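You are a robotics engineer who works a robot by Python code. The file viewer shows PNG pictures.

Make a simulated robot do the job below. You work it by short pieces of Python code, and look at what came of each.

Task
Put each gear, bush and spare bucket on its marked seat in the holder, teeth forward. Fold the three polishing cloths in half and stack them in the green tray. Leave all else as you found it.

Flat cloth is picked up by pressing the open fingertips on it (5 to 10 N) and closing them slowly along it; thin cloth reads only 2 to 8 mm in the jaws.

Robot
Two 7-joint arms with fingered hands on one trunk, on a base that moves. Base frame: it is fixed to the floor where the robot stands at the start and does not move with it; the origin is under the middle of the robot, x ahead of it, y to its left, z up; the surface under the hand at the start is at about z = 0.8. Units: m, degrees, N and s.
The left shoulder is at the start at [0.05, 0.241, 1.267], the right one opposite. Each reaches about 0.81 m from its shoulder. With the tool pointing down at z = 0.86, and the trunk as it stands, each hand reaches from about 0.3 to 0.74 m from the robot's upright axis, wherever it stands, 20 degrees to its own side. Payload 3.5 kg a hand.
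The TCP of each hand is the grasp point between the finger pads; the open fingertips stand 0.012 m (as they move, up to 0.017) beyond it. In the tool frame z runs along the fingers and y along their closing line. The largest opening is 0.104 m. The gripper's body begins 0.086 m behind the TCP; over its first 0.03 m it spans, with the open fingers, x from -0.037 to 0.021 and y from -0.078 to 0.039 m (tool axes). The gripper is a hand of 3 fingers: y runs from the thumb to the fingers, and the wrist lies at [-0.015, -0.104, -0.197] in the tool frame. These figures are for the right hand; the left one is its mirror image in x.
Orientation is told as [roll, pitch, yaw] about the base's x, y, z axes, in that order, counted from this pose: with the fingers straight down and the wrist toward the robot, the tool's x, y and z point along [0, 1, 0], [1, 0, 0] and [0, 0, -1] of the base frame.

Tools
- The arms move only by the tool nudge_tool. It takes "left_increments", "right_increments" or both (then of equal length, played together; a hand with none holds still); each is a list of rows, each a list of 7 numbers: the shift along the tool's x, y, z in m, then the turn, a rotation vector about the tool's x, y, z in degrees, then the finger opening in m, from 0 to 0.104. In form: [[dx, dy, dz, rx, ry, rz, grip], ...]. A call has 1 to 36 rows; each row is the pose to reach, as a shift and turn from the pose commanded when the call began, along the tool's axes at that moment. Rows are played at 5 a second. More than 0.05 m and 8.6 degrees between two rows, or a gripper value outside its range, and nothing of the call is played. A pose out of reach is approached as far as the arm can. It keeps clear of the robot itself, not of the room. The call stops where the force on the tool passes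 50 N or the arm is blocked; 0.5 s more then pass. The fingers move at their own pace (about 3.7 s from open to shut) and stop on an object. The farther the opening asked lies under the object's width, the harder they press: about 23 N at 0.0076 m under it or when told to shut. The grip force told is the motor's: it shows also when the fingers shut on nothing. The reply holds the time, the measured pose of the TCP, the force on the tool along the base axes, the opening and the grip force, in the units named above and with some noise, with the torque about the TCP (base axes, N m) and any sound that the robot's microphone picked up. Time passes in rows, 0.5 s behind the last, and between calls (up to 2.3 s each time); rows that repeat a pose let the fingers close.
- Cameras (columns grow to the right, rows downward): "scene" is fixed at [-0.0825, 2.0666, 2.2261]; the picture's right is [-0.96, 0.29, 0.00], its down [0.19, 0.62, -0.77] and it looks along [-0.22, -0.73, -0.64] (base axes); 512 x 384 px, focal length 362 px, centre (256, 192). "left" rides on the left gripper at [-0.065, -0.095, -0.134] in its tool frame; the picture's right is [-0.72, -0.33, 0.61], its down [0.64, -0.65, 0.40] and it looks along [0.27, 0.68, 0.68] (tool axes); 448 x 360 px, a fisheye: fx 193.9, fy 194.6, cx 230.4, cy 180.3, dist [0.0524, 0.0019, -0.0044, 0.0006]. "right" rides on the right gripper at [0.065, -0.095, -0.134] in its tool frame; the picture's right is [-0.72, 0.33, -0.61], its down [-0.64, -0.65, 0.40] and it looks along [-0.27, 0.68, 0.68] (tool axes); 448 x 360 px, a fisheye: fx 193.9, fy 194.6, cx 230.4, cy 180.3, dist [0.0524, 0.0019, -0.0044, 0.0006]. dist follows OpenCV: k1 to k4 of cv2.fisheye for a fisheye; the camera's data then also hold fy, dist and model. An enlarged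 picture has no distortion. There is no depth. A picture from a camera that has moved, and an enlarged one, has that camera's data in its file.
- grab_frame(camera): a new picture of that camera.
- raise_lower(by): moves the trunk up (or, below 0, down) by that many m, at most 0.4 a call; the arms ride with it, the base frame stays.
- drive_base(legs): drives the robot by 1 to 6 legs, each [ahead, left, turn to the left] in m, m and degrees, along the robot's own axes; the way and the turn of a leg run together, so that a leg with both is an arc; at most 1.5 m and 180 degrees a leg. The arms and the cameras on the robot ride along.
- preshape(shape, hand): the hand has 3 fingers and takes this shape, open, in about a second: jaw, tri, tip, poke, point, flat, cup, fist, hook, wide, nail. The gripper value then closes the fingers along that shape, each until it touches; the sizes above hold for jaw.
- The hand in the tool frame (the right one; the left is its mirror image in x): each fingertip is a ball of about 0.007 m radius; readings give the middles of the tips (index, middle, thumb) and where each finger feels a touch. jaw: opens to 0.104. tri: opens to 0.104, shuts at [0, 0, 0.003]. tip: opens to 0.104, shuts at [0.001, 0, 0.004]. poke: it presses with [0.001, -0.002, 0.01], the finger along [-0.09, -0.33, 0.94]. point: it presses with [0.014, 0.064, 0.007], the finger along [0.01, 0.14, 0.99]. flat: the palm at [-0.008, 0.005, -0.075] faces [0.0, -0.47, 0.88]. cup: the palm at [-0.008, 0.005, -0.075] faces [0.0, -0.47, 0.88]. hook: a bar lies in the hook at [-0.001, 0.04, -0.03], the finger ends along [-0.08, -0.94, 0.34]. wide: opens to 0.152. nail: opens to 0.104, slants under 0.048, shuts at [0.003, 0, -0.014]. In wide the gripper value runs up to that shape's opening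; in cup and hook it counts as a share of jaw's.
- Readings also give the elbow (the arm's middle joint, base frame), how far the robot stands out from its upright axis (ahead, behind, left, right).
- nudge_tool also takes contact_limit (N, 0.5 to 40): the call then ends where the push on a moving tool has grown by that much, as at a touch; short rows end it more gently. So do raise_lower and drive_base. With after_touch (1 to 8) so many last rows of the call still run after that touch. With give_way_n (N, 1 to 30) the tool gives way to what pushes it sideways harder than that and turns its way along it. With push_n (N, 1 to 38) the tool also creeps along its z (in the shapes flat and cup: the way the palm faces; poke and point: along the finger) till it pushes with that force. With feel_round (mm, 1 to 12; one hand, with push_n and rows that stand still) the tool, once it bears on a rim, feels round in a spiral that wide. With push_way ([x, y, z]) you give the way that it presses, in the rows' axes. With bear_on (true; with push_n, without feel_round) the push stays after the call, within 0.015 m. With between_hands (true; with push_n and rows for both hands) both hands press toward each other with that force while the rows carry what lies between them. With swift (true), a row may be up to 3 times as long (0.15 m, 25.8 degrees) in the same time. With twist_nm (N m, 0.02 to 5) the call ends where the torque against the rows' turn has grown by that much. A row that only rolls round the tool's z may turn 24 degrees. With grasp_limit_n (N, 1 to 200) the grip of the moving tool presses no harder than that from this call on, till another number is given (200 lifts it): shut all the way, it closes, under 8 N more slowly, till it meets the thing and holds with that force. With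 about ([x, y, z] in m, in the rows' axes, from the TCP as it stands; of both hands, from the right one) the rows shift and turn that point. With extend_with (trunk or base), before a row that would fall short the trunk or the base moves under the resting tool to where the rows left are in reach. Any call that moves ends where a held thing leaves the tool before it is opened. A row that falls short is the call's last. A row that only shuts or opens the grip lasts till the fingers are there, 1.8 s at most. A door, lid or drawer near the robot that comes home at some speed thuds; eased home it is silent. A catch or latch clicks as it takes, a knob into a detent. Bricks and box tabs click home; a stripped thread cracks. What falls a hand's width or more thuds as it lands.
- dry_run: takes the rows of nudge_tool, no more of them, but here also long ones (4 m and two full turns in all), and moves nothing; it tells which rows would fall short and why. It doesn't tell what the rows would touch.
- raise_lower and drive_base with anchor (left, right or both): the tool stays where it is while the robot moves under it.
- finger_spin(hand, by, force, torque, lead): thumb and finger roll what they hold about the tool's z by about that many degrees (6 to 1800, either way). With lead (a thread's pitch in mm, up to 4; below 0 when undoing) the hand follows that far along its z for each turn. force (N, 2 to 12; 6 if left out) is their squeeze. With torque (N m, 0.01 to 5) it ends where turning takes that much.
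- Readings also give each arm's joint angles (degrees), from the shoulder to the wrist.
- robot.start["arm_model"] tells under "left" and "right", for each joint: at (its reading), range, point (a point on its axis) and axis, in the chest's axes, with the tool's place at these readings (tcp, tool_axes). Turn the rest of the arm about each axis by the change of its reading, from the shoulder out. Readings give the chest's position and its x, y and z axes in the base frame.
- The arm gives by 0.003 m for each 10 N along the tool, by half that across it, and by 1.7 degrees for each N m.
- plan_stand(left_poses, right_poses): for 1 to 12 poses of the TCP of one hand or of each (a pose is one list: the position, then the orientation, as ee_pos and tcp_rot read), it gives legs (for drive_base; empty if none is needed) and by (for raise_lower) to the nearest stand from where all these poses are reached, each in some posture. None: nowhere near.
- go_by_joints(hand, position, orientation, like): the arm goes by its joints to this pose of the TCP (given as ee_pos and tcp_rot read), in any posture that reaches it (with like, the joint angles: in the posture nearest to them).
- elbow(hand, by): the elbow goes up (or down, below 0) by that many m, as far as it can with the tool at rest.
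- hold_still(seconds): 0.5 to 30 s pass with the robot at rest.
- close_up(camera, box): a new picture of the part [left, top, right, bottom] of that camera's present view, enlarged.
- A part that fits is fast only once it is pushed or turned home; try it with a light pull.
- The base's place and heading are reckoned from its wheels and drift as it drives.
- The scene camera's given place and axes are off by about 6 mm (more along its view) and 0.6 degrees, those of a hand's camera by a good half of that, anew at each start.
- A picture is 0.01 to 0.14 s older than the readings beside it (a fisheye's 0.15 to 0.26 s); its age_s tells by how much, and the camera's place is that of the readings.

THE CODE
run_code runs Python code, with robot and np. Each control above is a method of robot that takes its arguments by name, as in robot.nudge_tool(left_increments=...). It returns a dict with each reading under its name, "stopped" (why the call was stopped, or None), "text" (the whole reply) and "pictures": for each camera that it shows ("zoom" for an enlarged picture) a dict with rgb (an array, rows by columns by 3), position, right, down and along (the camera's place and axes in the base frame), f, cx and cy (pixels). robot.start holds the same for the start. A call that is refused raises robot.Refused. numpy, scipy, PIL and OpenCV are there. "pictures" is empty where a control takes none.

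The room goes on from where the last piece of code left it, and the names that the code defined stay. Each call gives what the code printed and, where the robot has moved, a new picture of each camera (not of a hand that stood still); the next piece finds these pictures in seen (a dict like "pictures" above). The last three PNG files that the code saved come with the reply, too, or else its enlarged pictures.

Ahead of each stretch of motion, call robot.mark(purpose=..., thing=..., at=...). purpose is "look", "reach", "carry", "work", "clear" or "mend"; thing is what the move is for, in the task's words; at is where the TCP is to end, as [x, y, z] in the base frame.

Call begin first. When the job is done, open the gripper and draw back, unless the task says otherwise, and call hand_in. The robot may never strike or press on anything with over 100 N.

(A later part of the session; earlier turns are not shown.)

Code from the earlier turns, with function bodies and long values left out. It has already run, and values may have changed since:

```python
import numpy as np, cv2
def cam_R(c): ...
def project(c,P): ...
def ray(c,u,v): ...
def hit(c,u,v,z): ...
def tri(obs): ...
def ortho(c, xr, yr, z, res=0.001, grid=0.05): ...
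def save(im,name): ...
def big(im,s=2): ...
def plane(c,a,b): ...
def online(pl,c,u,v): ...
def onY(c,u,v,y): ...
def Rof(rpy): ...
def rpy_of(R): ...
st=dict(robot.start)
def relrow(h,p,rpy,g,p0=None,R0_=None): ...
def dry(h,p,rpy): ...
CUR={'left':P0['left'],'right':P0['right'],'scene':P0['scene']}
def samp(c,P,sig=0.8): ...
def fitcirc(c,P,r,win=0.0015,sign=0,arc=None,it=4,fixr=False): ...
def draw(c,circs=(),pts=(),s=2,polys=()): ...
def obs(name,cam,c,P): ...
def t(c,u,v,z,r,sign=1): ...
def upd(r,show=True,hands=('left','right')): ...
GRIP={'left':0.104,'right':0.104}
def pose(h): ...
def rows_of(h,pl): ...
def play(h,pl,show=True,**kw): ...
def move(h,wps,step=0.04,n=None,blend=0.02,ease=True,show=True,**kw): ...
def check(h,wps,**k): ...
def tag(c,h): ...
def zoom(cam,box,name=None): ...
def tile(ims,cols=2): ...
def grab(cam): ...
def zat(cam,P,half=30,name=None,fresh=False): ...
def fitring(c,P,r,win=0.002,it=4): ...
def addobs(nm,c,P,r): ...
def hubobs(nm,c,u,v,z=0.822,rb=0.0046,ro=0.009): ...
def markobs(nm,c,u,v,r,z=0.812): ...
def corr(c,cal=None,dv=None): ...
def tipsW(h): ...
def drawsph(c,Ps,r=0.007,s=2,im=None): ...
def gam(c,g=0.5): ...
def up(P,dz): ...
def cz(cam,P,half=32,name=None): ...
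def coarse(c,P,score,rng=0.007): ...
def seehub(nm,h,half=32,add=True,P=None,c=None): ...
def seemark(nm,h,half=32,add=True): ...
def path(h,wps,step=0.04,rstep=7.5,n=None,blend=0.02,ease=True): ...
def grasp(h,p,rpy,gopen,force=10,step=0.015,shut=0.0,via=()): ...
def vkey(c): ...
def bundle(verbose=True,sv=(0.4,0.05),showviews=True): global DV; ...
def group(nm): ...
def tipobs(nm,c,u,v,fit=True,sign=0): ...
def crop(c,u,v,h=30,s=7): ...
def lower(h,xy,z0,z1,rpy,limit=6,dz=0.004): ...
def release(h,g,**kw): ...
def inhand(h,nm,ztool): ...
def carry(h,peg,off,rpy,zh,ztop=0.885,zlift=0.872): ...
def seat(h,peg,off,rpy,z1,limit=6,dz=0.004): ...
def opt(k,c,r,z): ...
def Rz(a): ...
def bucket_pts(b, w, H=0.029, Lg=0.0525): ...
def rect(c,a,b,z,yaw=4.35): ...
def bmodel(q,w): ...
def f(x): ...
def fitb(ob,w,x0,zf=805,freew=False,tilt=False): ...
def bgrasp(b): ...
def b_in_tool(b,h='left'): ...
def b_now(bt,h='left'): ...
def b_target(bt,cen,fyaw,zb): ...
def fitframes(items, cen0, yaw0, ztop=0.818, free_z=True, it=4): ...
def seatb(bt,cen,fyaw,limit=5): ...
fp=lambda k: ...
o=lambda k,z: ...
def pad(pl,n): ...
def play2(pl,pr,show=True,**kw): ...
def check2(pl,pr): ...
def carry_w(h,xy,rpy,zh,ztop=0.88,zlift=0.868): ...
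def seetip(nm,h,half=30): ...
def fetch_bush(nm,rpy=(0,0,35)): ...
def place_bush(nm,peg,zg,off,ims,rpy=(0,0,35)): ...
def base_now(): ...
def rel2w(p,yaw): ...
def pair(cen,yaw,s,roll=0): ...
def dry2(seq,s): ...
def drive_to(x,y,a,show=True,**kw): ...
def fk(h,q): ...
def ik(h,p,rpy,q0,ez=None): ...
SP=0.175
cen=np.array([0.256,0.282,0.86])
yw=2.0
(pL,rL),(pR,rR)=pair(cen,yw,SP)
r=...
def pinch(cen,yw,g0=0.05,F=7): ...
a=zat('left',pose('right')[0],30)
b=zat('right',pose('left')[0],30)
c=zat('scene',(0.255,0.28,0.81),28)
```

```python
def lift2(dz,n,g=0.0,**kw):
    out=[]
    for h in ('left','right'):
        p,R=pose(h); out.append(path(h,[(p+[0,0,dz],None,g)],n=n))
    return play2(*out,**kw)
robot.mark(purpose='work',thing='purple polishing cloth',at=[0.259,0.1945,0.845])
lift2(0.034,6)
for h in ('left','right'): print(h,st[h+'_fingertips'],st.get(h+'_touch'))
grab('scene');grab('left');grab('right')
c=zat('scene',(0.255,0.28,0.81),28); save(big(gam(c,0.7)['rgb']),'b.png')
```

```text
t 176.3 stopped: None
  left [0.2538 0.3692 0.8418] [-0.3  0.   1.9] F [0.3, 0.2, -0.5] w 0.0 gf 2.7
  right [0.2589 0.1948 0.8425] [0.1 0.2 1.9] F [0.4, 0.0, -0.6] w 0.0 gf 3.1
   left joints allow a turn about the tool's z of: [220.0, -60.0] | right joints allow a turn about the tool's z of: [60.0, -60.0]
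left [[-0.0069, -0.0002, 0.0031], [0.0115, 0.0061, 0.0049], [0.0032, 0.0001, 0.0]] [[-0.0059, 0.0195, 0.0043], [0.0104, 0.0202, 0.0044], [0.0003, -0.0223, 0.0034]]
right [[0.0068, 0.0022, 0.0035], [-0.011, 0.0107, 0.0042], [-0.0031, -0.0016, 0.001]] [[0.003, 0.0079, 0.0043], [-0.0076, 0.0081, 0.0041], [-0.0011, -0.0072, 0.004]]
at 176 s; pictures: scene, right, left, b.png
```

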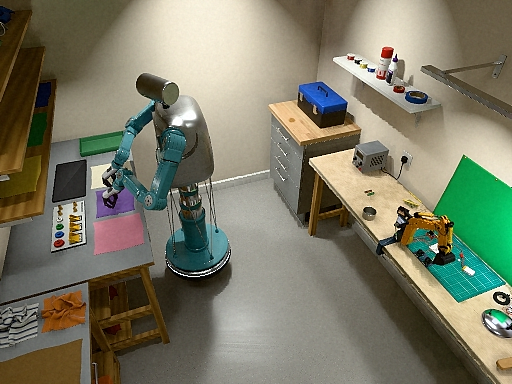

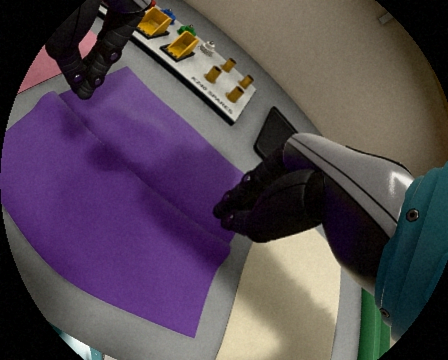

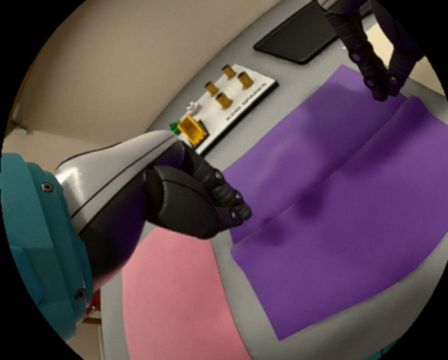

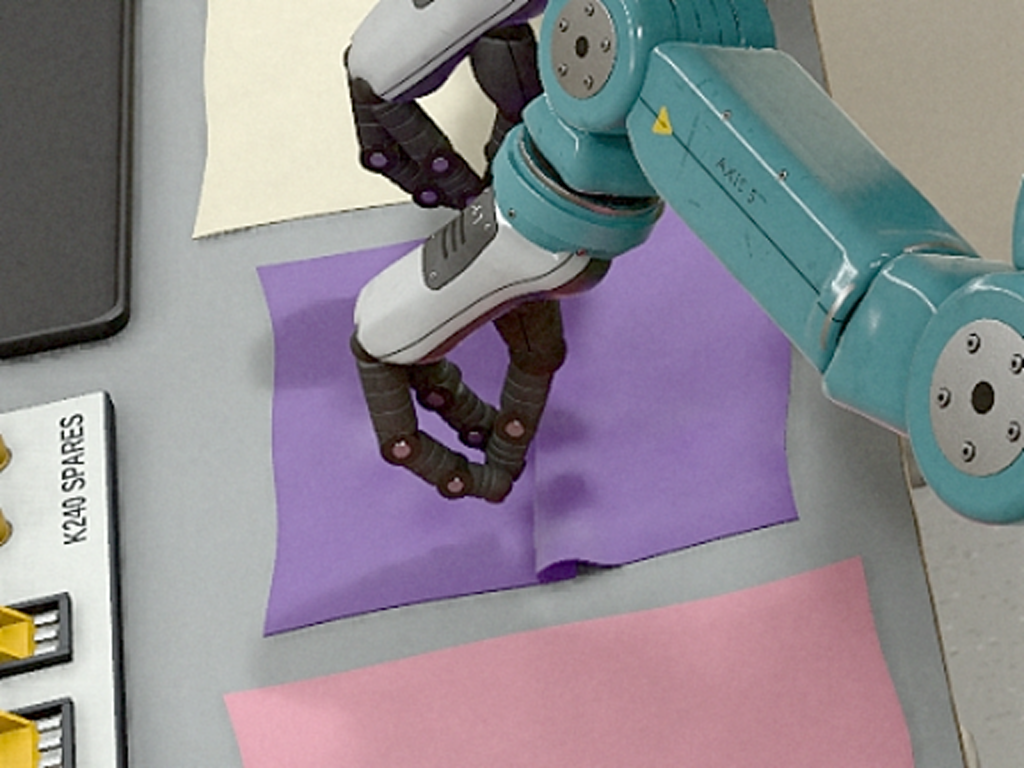

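```python
_upd=upd
def upd(r,show=True,hands=('left','right')):
    for h in ('left','right'): st.pop(h+'_touch',None)
    return _upd(r,show,hands)
def pair(cen,yaw,s,pitch=0):
    v=Rz(yaw)@np.array([0,s/2,0]); return (np.array(cen)+v,(0,pitch,yaw)),(np.array(cen)-v,(0,pitch,yaw))
def squeeze(gs,F=8,lim=20,**kw):
    rows=[[0,0,0,0,0,0,float(g)] for g in gs]
    r=robot.nudge_tool(left_increments=rows,right_increments=rows,push_n=F,grasp_limit_n=lim,**kw); GRIP['left']=GRIP['right']=float(gs[-1]); upd(r)
    for h in ('left','right'): print(h,st[h+'_fingertips'],st.get(h+'_touch'))
def lookpinch():
    grab('scene');grab('left');grab('right'); m=(pose('left')[0]+pose('right')[0])/2
    a=zat('left',pose('right')[0],36); b=zat('right',pose('left')[0],36); c=zat('scene',m,26)
    save(tile([big(gam(a,0.6)['rgb']),big(gam(b,0.6)['rgb'])]),'a.png'); save(big(gam(c,0.7)['rgb']),'b.png')
robot.mark(purpose='mend',thing='purple polishing cloth',at=[0.259,0.1945,0.812])
g0=0.062
(pL,rL),(pR,rR)=pair([0.2555,0.282,0.8145],2.0,SP,-3)
pl=[(pL+[0,0,0.026],Rof(rL),g0)]+path('left',[(pL,rL,g0)],n=5); pr=[(pR+[0,0,0.026],Rof(rR),g0)]+path('right',[(pR,rR,g0)],n=5)
rows=[[0,0,0,0,0,0,g0]]
upd(robot.nudge_tool(left_increments=rows*2,right_increments=rows*2)); GRIP['left']=GRIP['right']=g0
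play2(path('left',[(pL,rL,g0)],n=5),path('right',[(pR,rR,g0)],n=5))
squeeze([g0]*4+list(np.arange(g0-0.004,0.021,-0.004)))
lookpinch()
```

```text
t 177.9 stopped: None
  left [0.2537 0.3691 0.8416] [-0.3  0.   1.9] F [0.4, 0.4, -0.6] w 0.0626 gf 0.0
  right [0.2589 0.1948 0.8422] [0.1 0.2 1.9] F [0.3, -0.4, -0.7] w 0.0616 gf 0.0
   left joints allow a turn about the tool's z of: [220.0, -60.0] | right joints allow a turn about the tool's z of: [60.0, -60.0]
t 179.1 stopped: None
  left [0.2521 0.3699 0.8147] [ 0.  -2.7  2.4] F [0.1, 0.2, 0.4] w 0.0612 gf 0.2
  right [0.2587 0.1945 0.8148] [-0.2 -2.9  2.2] F [0.5, 0.3, 0.7] w 0.0616 gf 0.0
   left joints allow a turn about the tool's z of: [230.0, -80.0] | right joints allow a turn about the tool's z of: [80.0, -70.0]
t 185.3 stopped: stopped in row 14 (left hand): the held thing left the tool; the commanded pose is now the measured one
  left [0.255  0.3678 0.813 ] [-0.1 -3.2  2.3] F [2.1, 0.9, 4.5] w 0.0217 gf 0.1
  right [0.2591 0.1957 0.8131] [ 0.  -2.7  2.2] F [2.0, 0.3, 2.7] w 0.0206 gf 0.1
   left joints allow a turn about the tool's z of: [230.0, -80.0] | right joints allow a turn about the tool's z of: [90.0, -60.0] | stopped in row 14 (left hand): the held thing left the tool; the commanded pose is now the measured one
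left [[-0.0064, 0.0178, 0.0034], [0.0114, 0.0179, 0.0046], [-0.0006, -0.0177, 0.0033]] None
right [[0.0063, 0.0178, 0.0039], [-0.0109, 0.0181, 0.0046], [0.0, -0.0193, 0.0035]] None
at 186 s; pictures: scene, right, left, a.png, b.png
```

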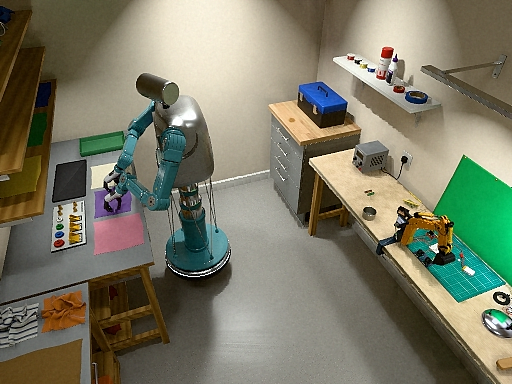

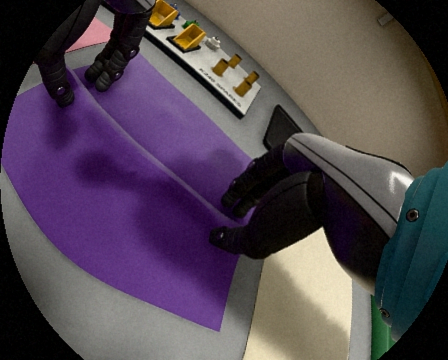

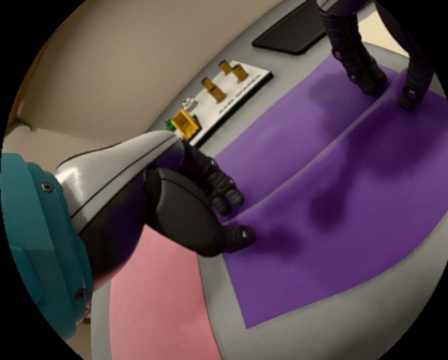

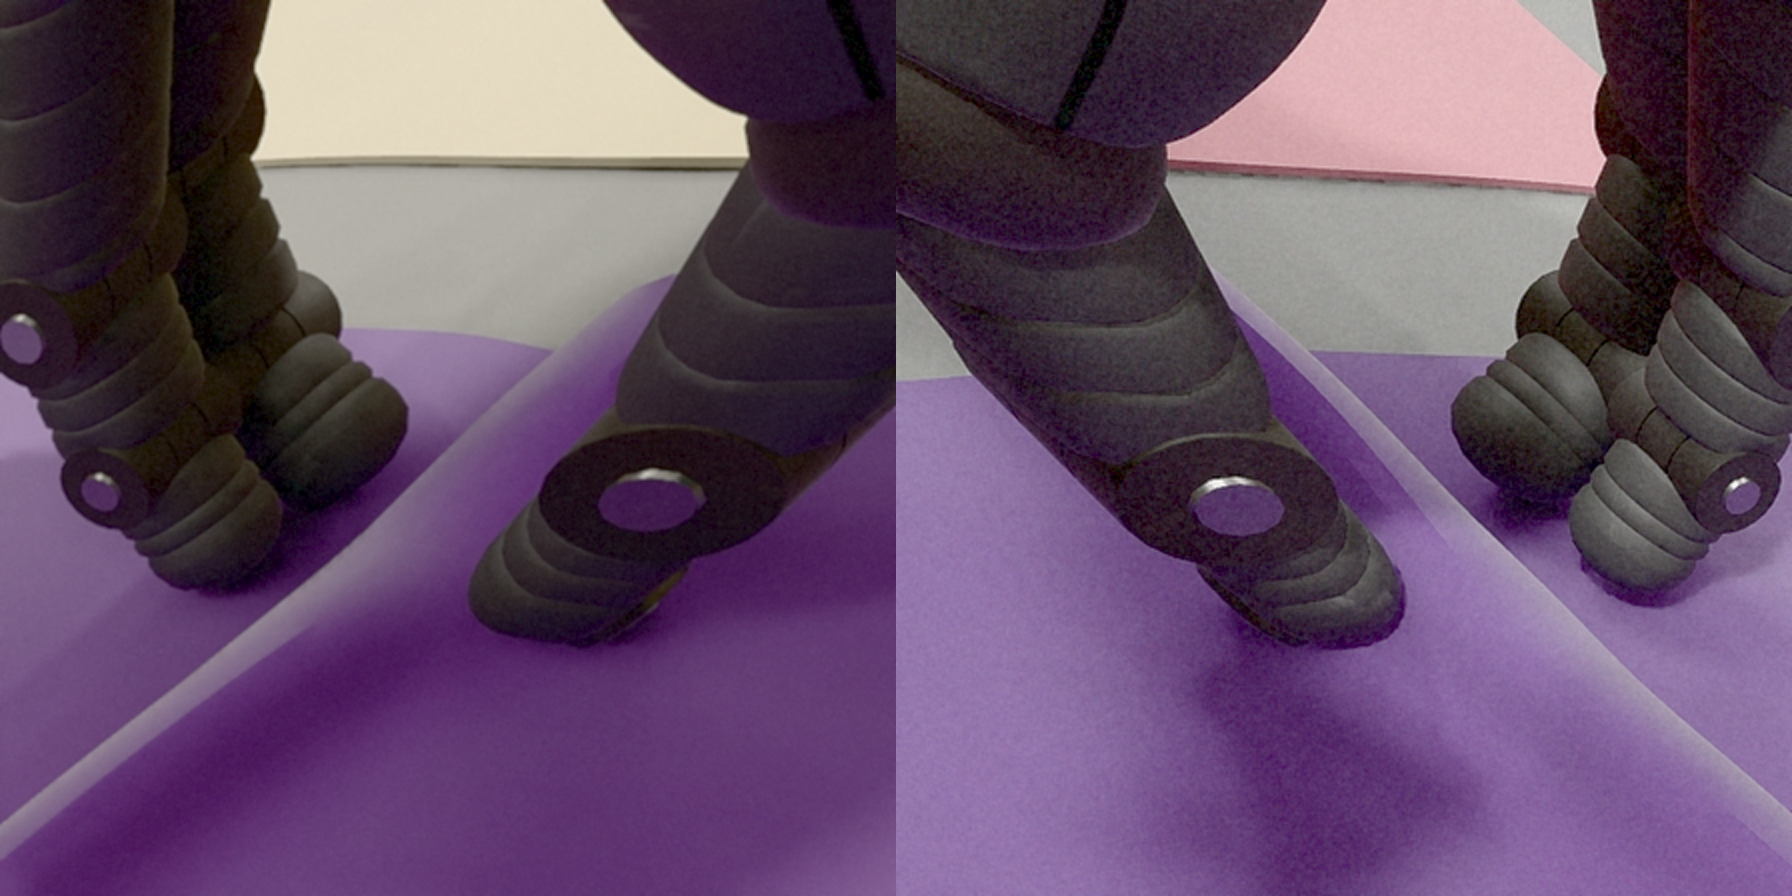

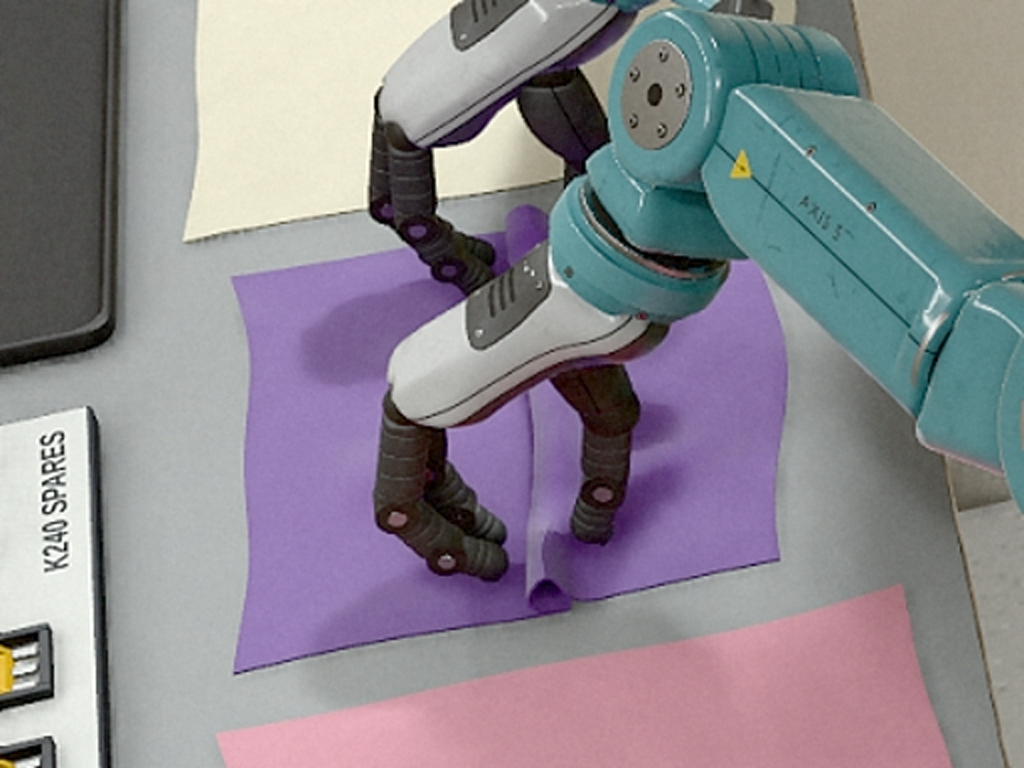

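```python
def topview(name,xr=(0.08,0.45),yr=(0.1,0.47),z=0.802,res=0.0005):
    save(np.hstack([ortho(corr(CUR['left']),xr,yr,z,res,0.05),ortho(corr(CUR['right']),xr,yr,z,res,0.05)]),name)
topview('c.png')
c=zat('scene',(0.255,0.40,0.81),11); save(big(gam(c,0.7)['rgb']),'b.png')
a=zat('left',pose('left')[0],45); b=zat('right',pose('right')[0],45)
save(tile([big(gam(a,0.6)['rgb']),big(gam(b,0.6)['rgb'])]),'a.png')
```

```text
at 186 s; pictures: c.png, b.png, a.png
```

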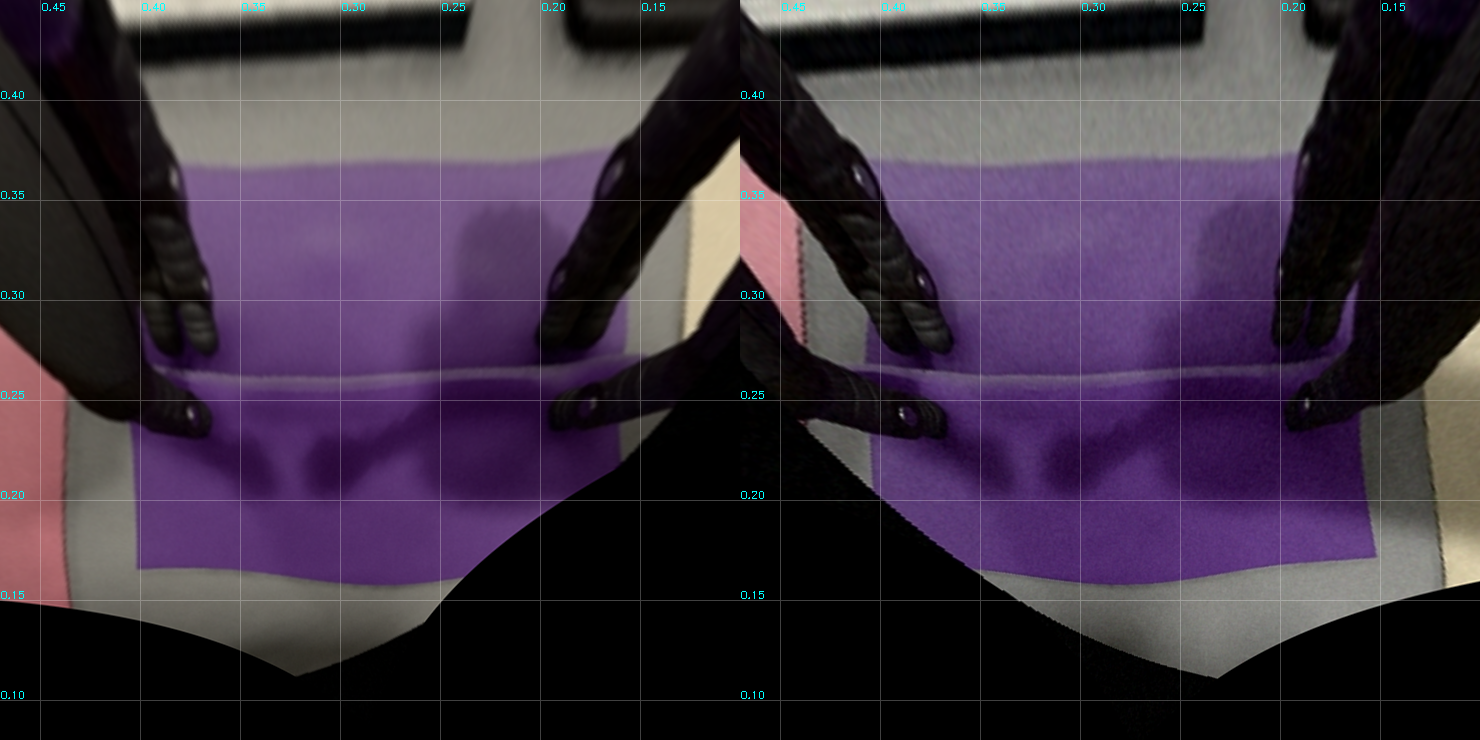

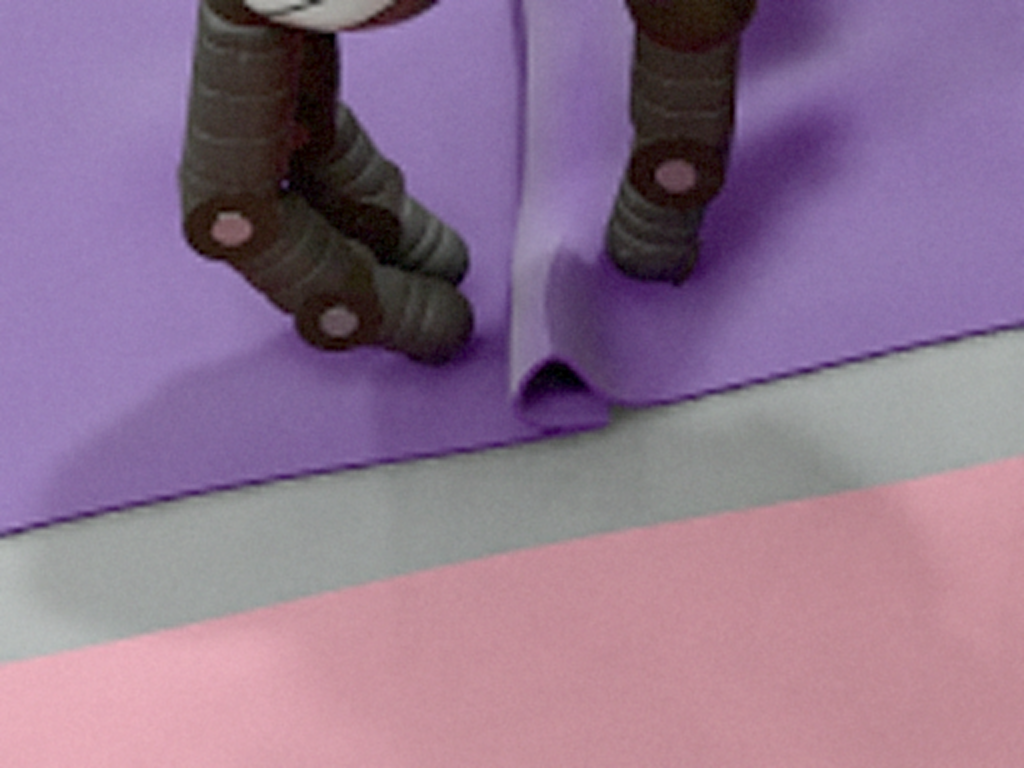

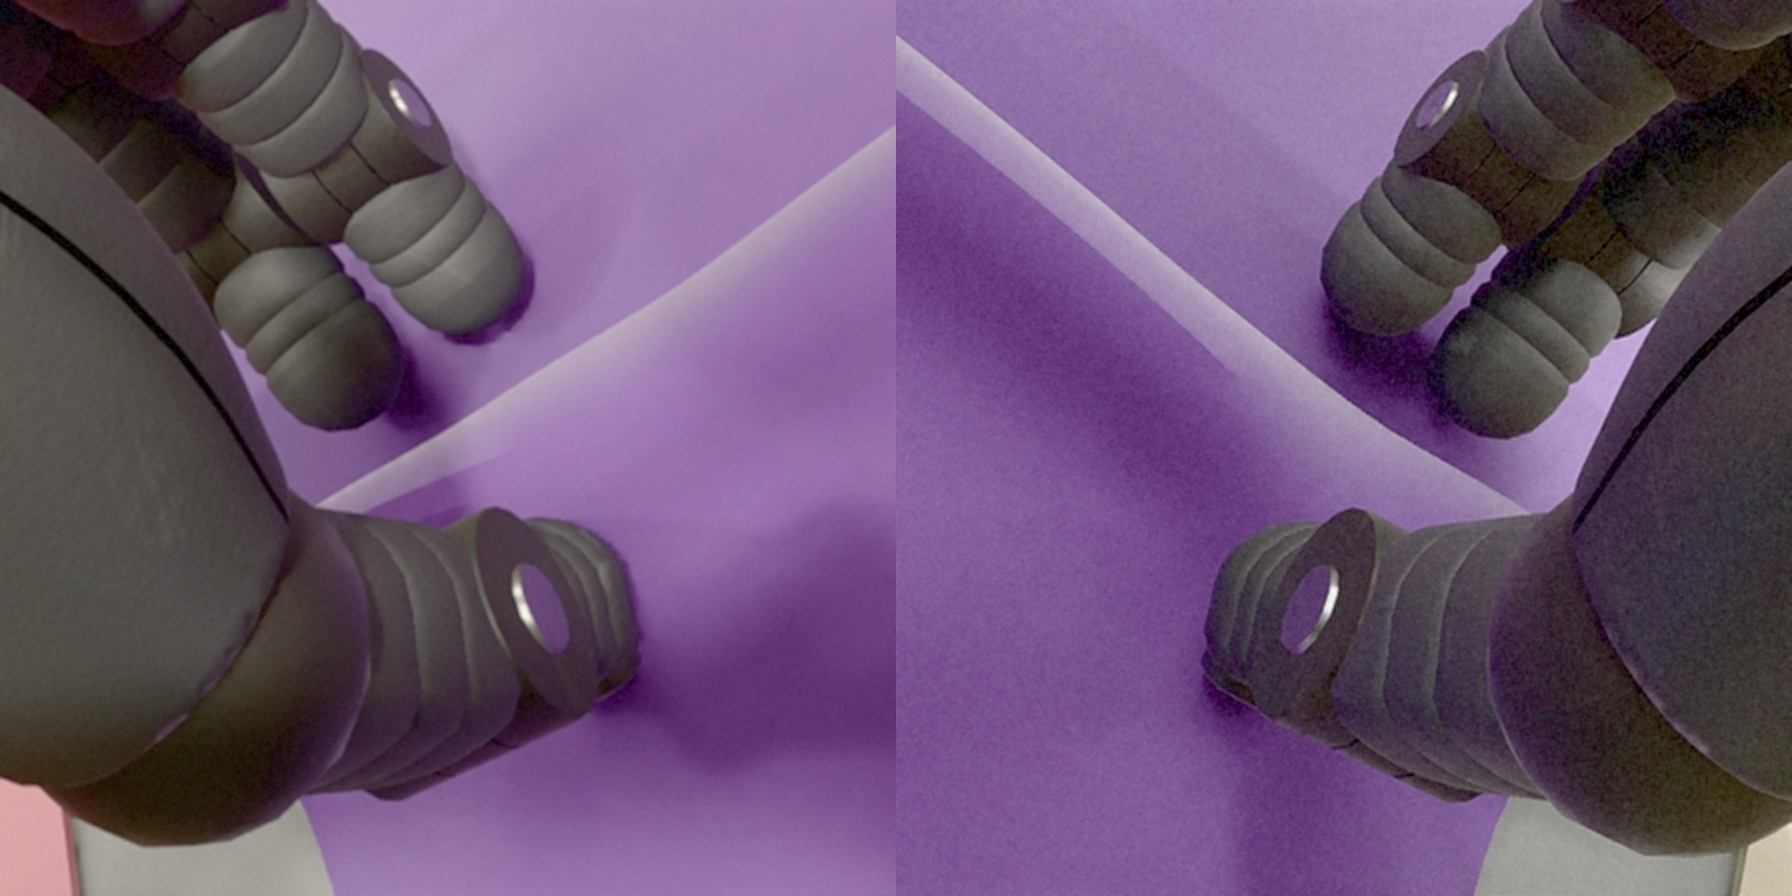

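```python
g0=0.054
robot.mark(purpose='mend',thing='purple polishing cloth',at=[0.269,0.1945,0.812])
(pL,rL),(pR,rR)=pair([0.2665,0.282,0.814],1.6,SP,-1.0)
def seq(h,p,rp):
    p0,R0_=pose(h); R=Rof(rp)
    return [(p0+[0,0,0.008],R0_,0.022),(p0+[0.004,0,0.014],R,0.034),(p+[0,0,0.013],R,g0),(p+[0,0,0.013],R,g0),(p+[0,0,0.006],R,g0),(p,R,g0)]
play2(seq('left',pL,rL),seq('right',pR,rR))
squeeze([g0]*4+list(np.arange(g0-0.004,0.015,-0.004)),F=10)
lookpinch(); topview('c.png')
```

```text
t 187.2 stopped: None
  left [0.2623 0.3695 0.8123] [ 0.  -0.9  1.5] F [0.4, 0.1, 2.6] w 0.0528 gf 0.1
  right [0.2681 0.1941 0.813 ] [ 0.  -1.   1.7] F [1.2, -0.1, 0.6] w 0.0525 gf 0.0
   left joints allow a turn about the tool's z of: [210.0, -90.0] | right joints allow a turn about the tool's z of: [140.0, -60.0]
t 192.0 stopped: None
  left [0.2642 0.3689 0.8101] [-0.1 -1.5  1.5] F [0.9, 0.6, 12.0] w 0.0182 gf 1.4
  right [0.2702 0.1941 0.8101] [ 0.1 -1.5  1.7] F [2.3, -0.1, 11.4] w 0.0189 gf 2.1
   left joints allow a turn about the tool's z of: [170.0, -90.0] | right joints allow a turn about the tool's z of: [130.0, -60.0]
left [[-0.0059, 0.0116, 0.0027], [0.0109, 0.0151, 0.0023], [-0.001, -0.0081, 0.0009]] [None, None, [-0.0041, -0.01, 0.0093]]
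right [[0.006, 0.0106, 0.0018], [-0.011, 0.0142, 0.0019], [0.0011, -0.0073, 0.0]] None
at 192 s; pictures: scene, right, left, a.png, b.png, c.png
```

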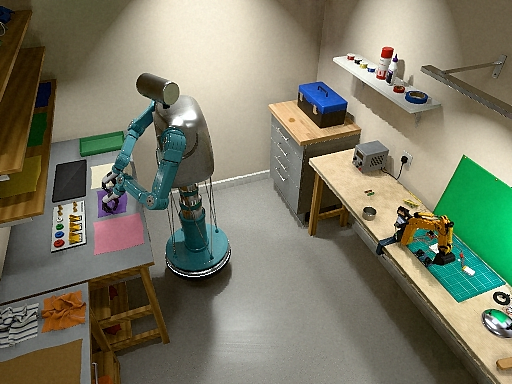

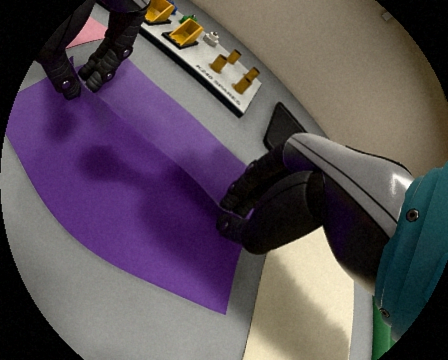

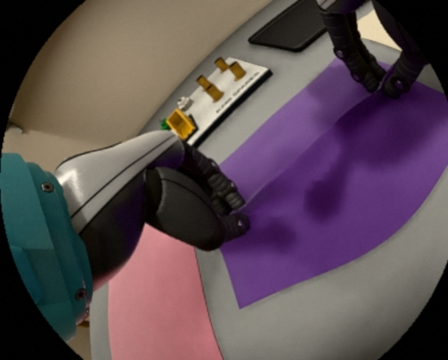

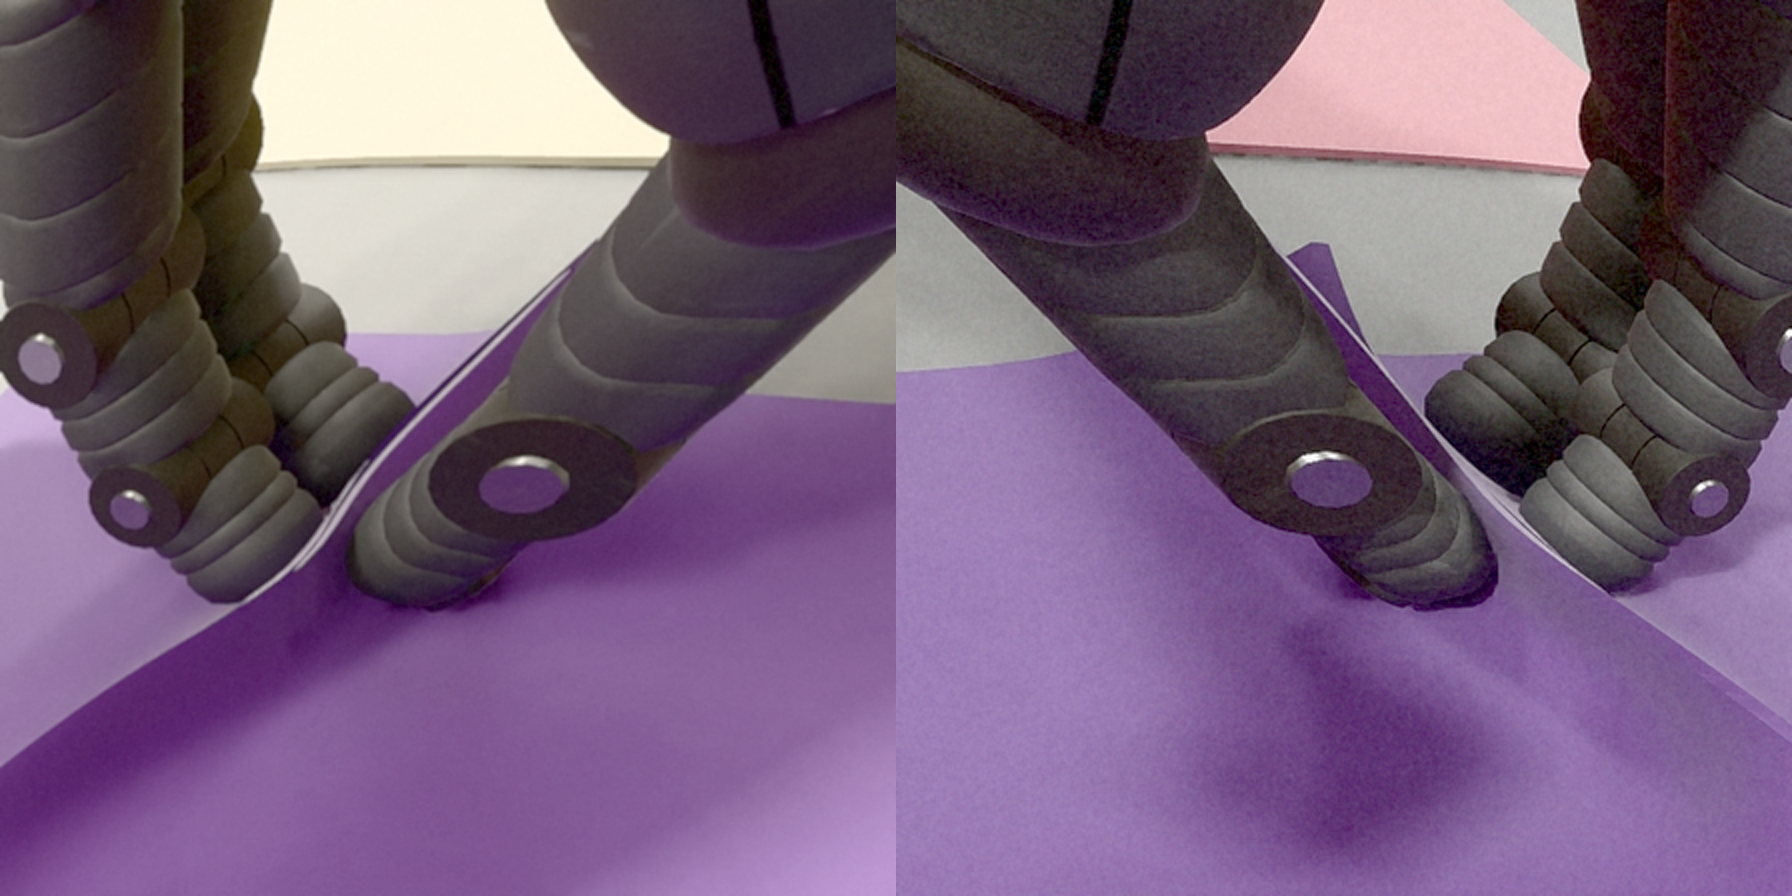

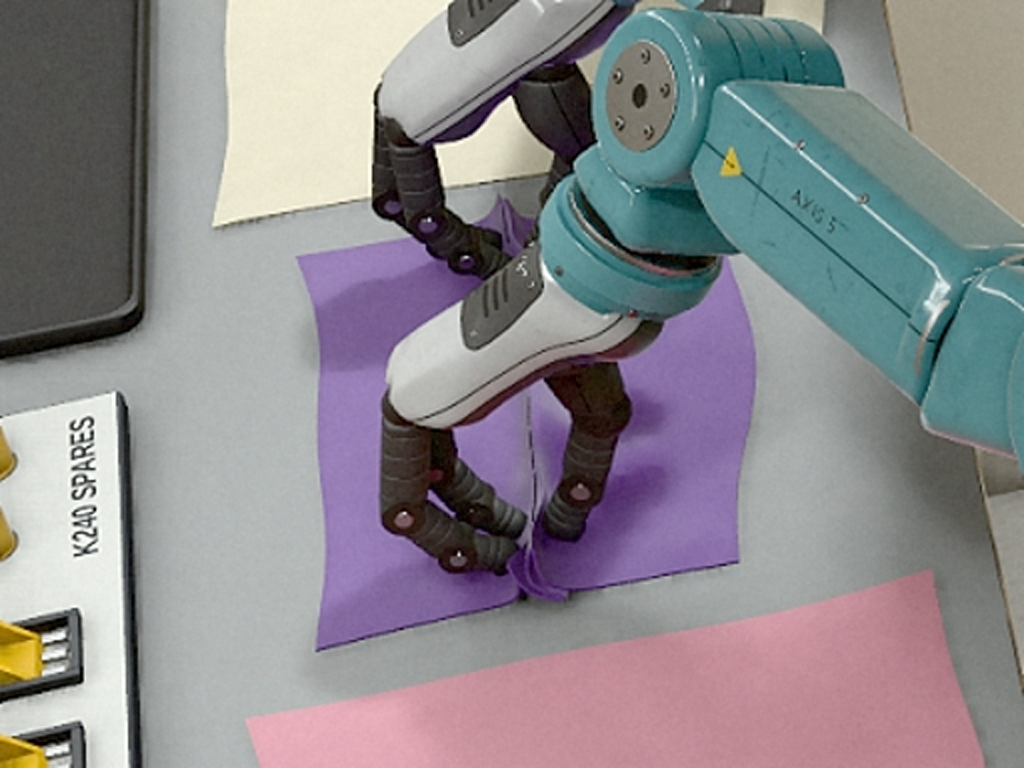

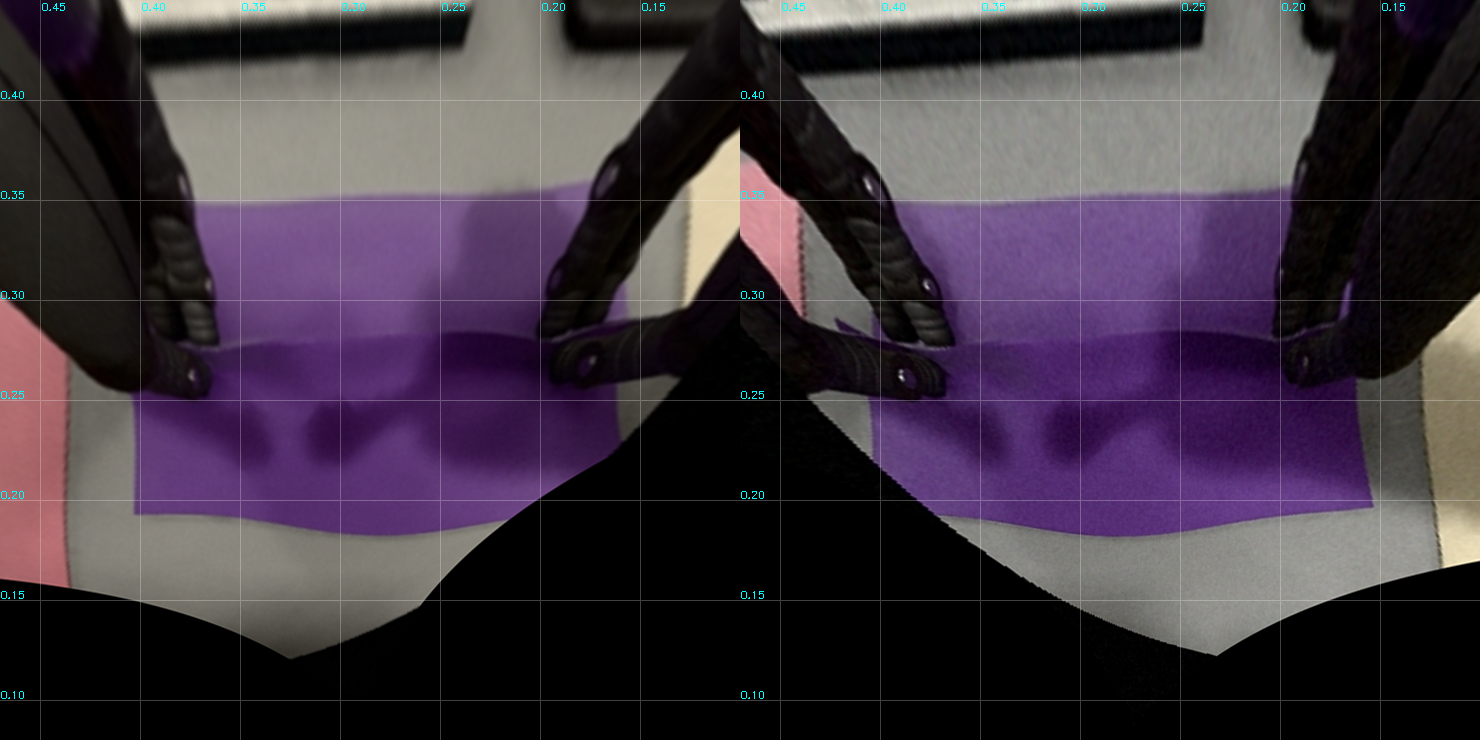

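```python
robot.mark(purpose='reach',thing='purple polishing cloth',at=[0.270,0.194,0.811])
squeeze([0.012,0.0,0.0],F=6,lim=15)
robot.mark(purpose='work',thing='purple polishing cloth',at=[0.270,0.194,0.85])
lift2(0.04,6)
for h in ('left','right'): print(h,st[h+'_fingertips'],st.get(h+'_touch'))
lookpinch()
```

```text
t 193.3 stopped: None
  left [0.2638 0.3689 0.8112] [-0.2 -1.3  1.6] F [2.1, -0.2, 6.2] w 0.0101 gf 15.1
  right [0.2692 0.1942 0.8105] [ 0.1 -1.3  1.7] F [1.9, 0.0, 6.9] w 0.0123 gf 15.0
   left joints allow a turn about the tool's z of: [180.0, -90.0] | right joints allow a turn about the tool's z of: [130.0, -60.0]
left [[-0.0055, 0.0106, 0.0031], [0.0106, 0.0115, 0.0036], [-0.0009, -0.0046, 0.0008]] None
right [[0.0053, 0.0106, 0.0029], [-0.011, 0.0118, 0.0022], [0.001, -0.0042, 0.0003]] None
t 195.1 stopped: None
  left [0.2622 0.3698 0.8475] [ 0.  -0.9  1.5] F [-0.3, -0.2, -0.7] w 0.0091 gf 15.5
  right [0.2683 0.1935 0.8464] [ 0.  -1.   1.7] F [0.1, -0.3, -0.8] w 0.007 gf 15.1
   left joints allow a turn about the tool's z of: [220.0, -70.0] | right joints allow a turn about the tool's z of: [120.0, -60.0]
left [[-0.0067, 0.0098, 0.0036], [0.0117, 0.0093, 0.0028], [-0.0009, -0.0046, 0.0008]] None
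right [[0.0056, 0.0092, 0.003], [-0.0109, 0.0097, 0.0029], [0.0008, -0.0034, 0.0009]] None
at 195 s; pictures: scene, right, left, a.png, b.png
```

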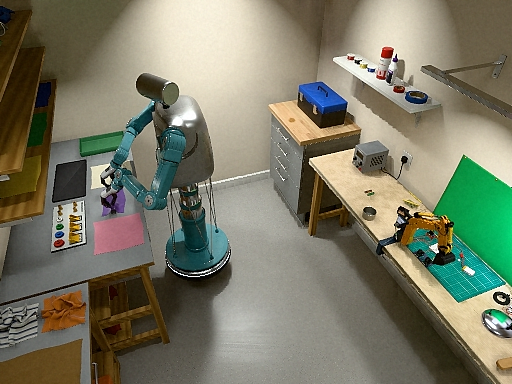

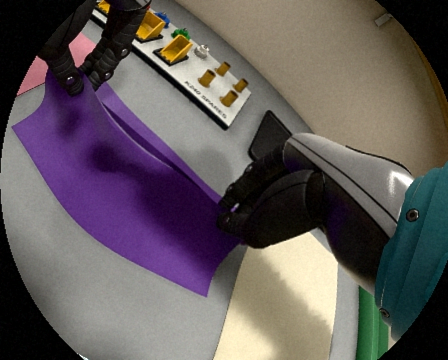

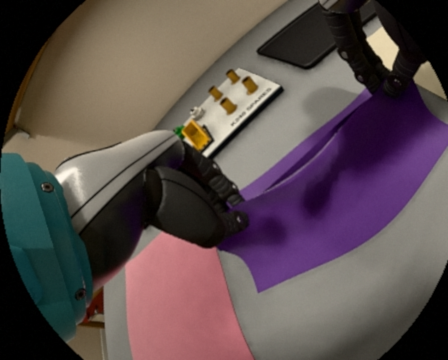

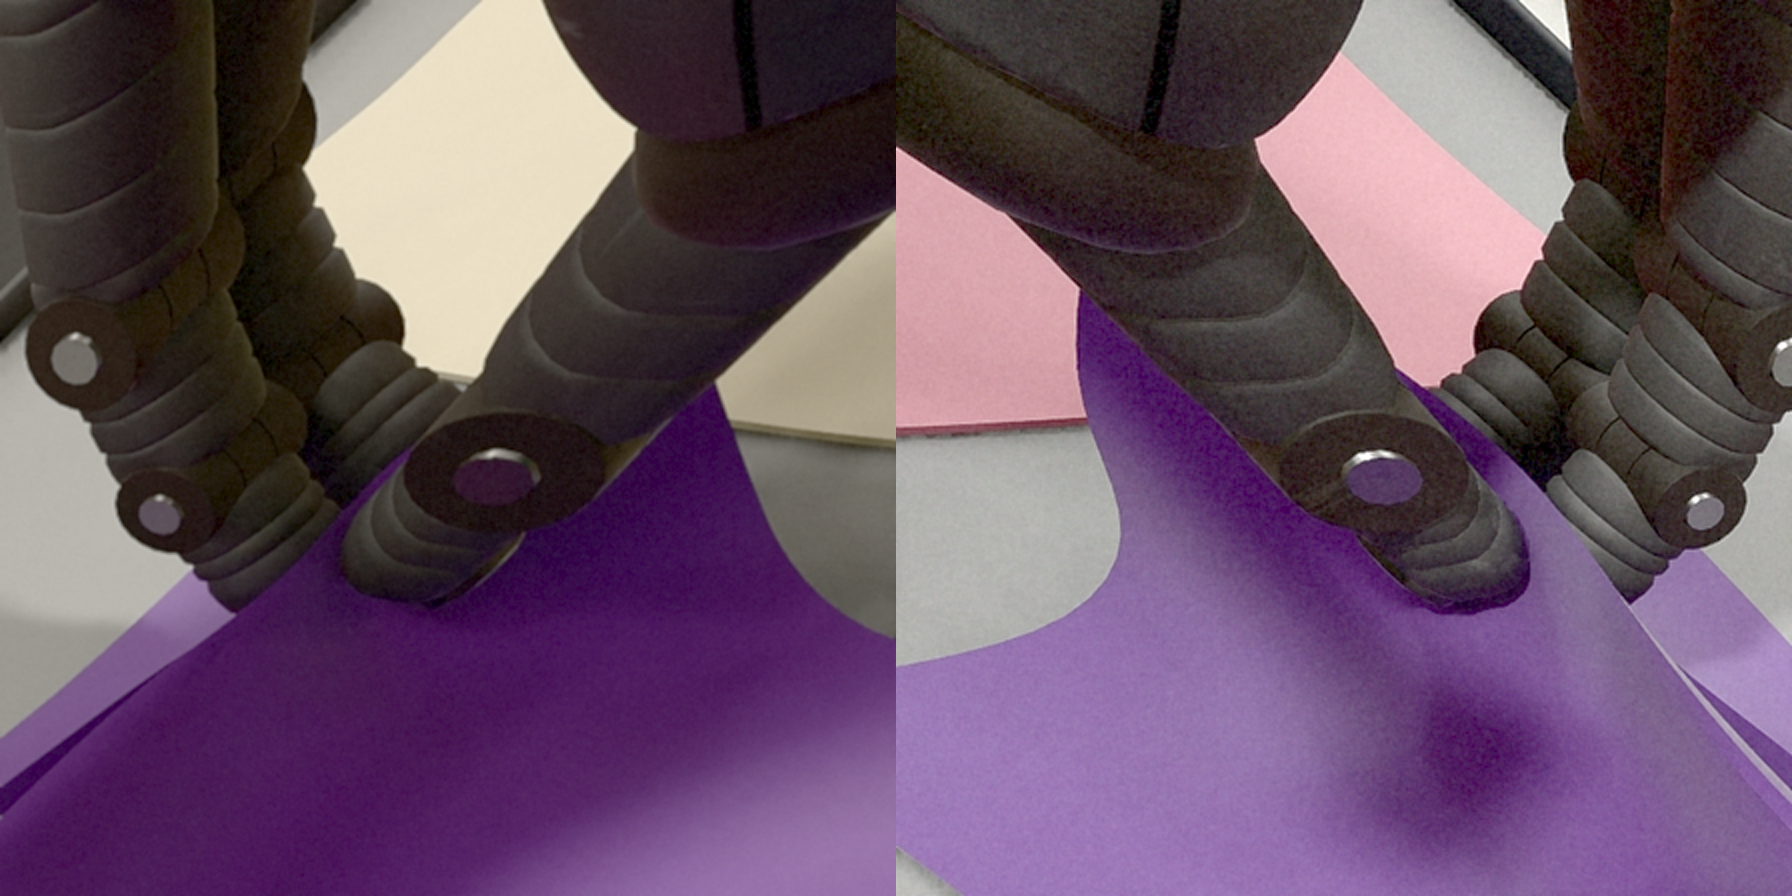

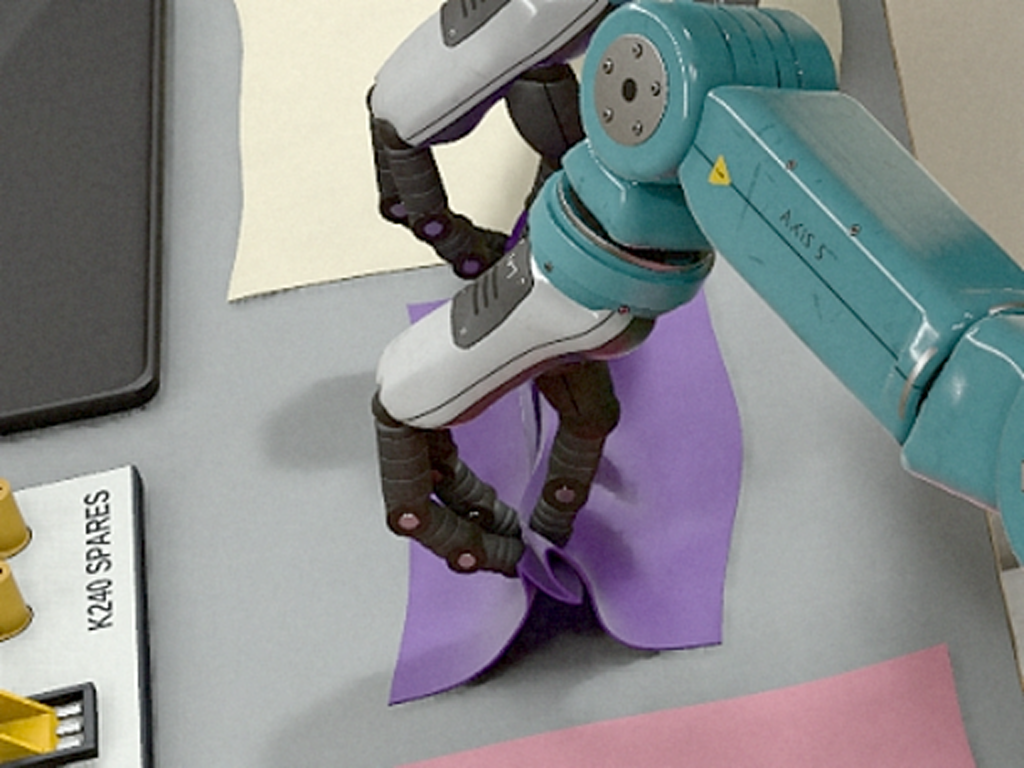

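```python
robot.mark(purpose='mend',thing='purple polishing cloth',at=[0.269,0.194,0.813])
lift2(-0.032,8)
lookpinch(); topview('c.png')
```

```text
t 197.2 stopped: None
  left [0.264  0.369  0.8179] [-0.2 -1.2  1.6] F [2.2, -0.2, 5.8] w 0.0091 gf 14.8
  right [0.2683 0.1939 0.8148] [-0.1 -1.   1.7] F [0.8, 0.9, 1.1] w 0.0066 gf 15.3
   left joints allow a turn about the tool's z of: [210.0, -80.0] | right joints allow a turn about the tool's z of: [140.0, -60.0]
at 197 s; pictures: scene, right, left, a.png, b.png, c.png
```

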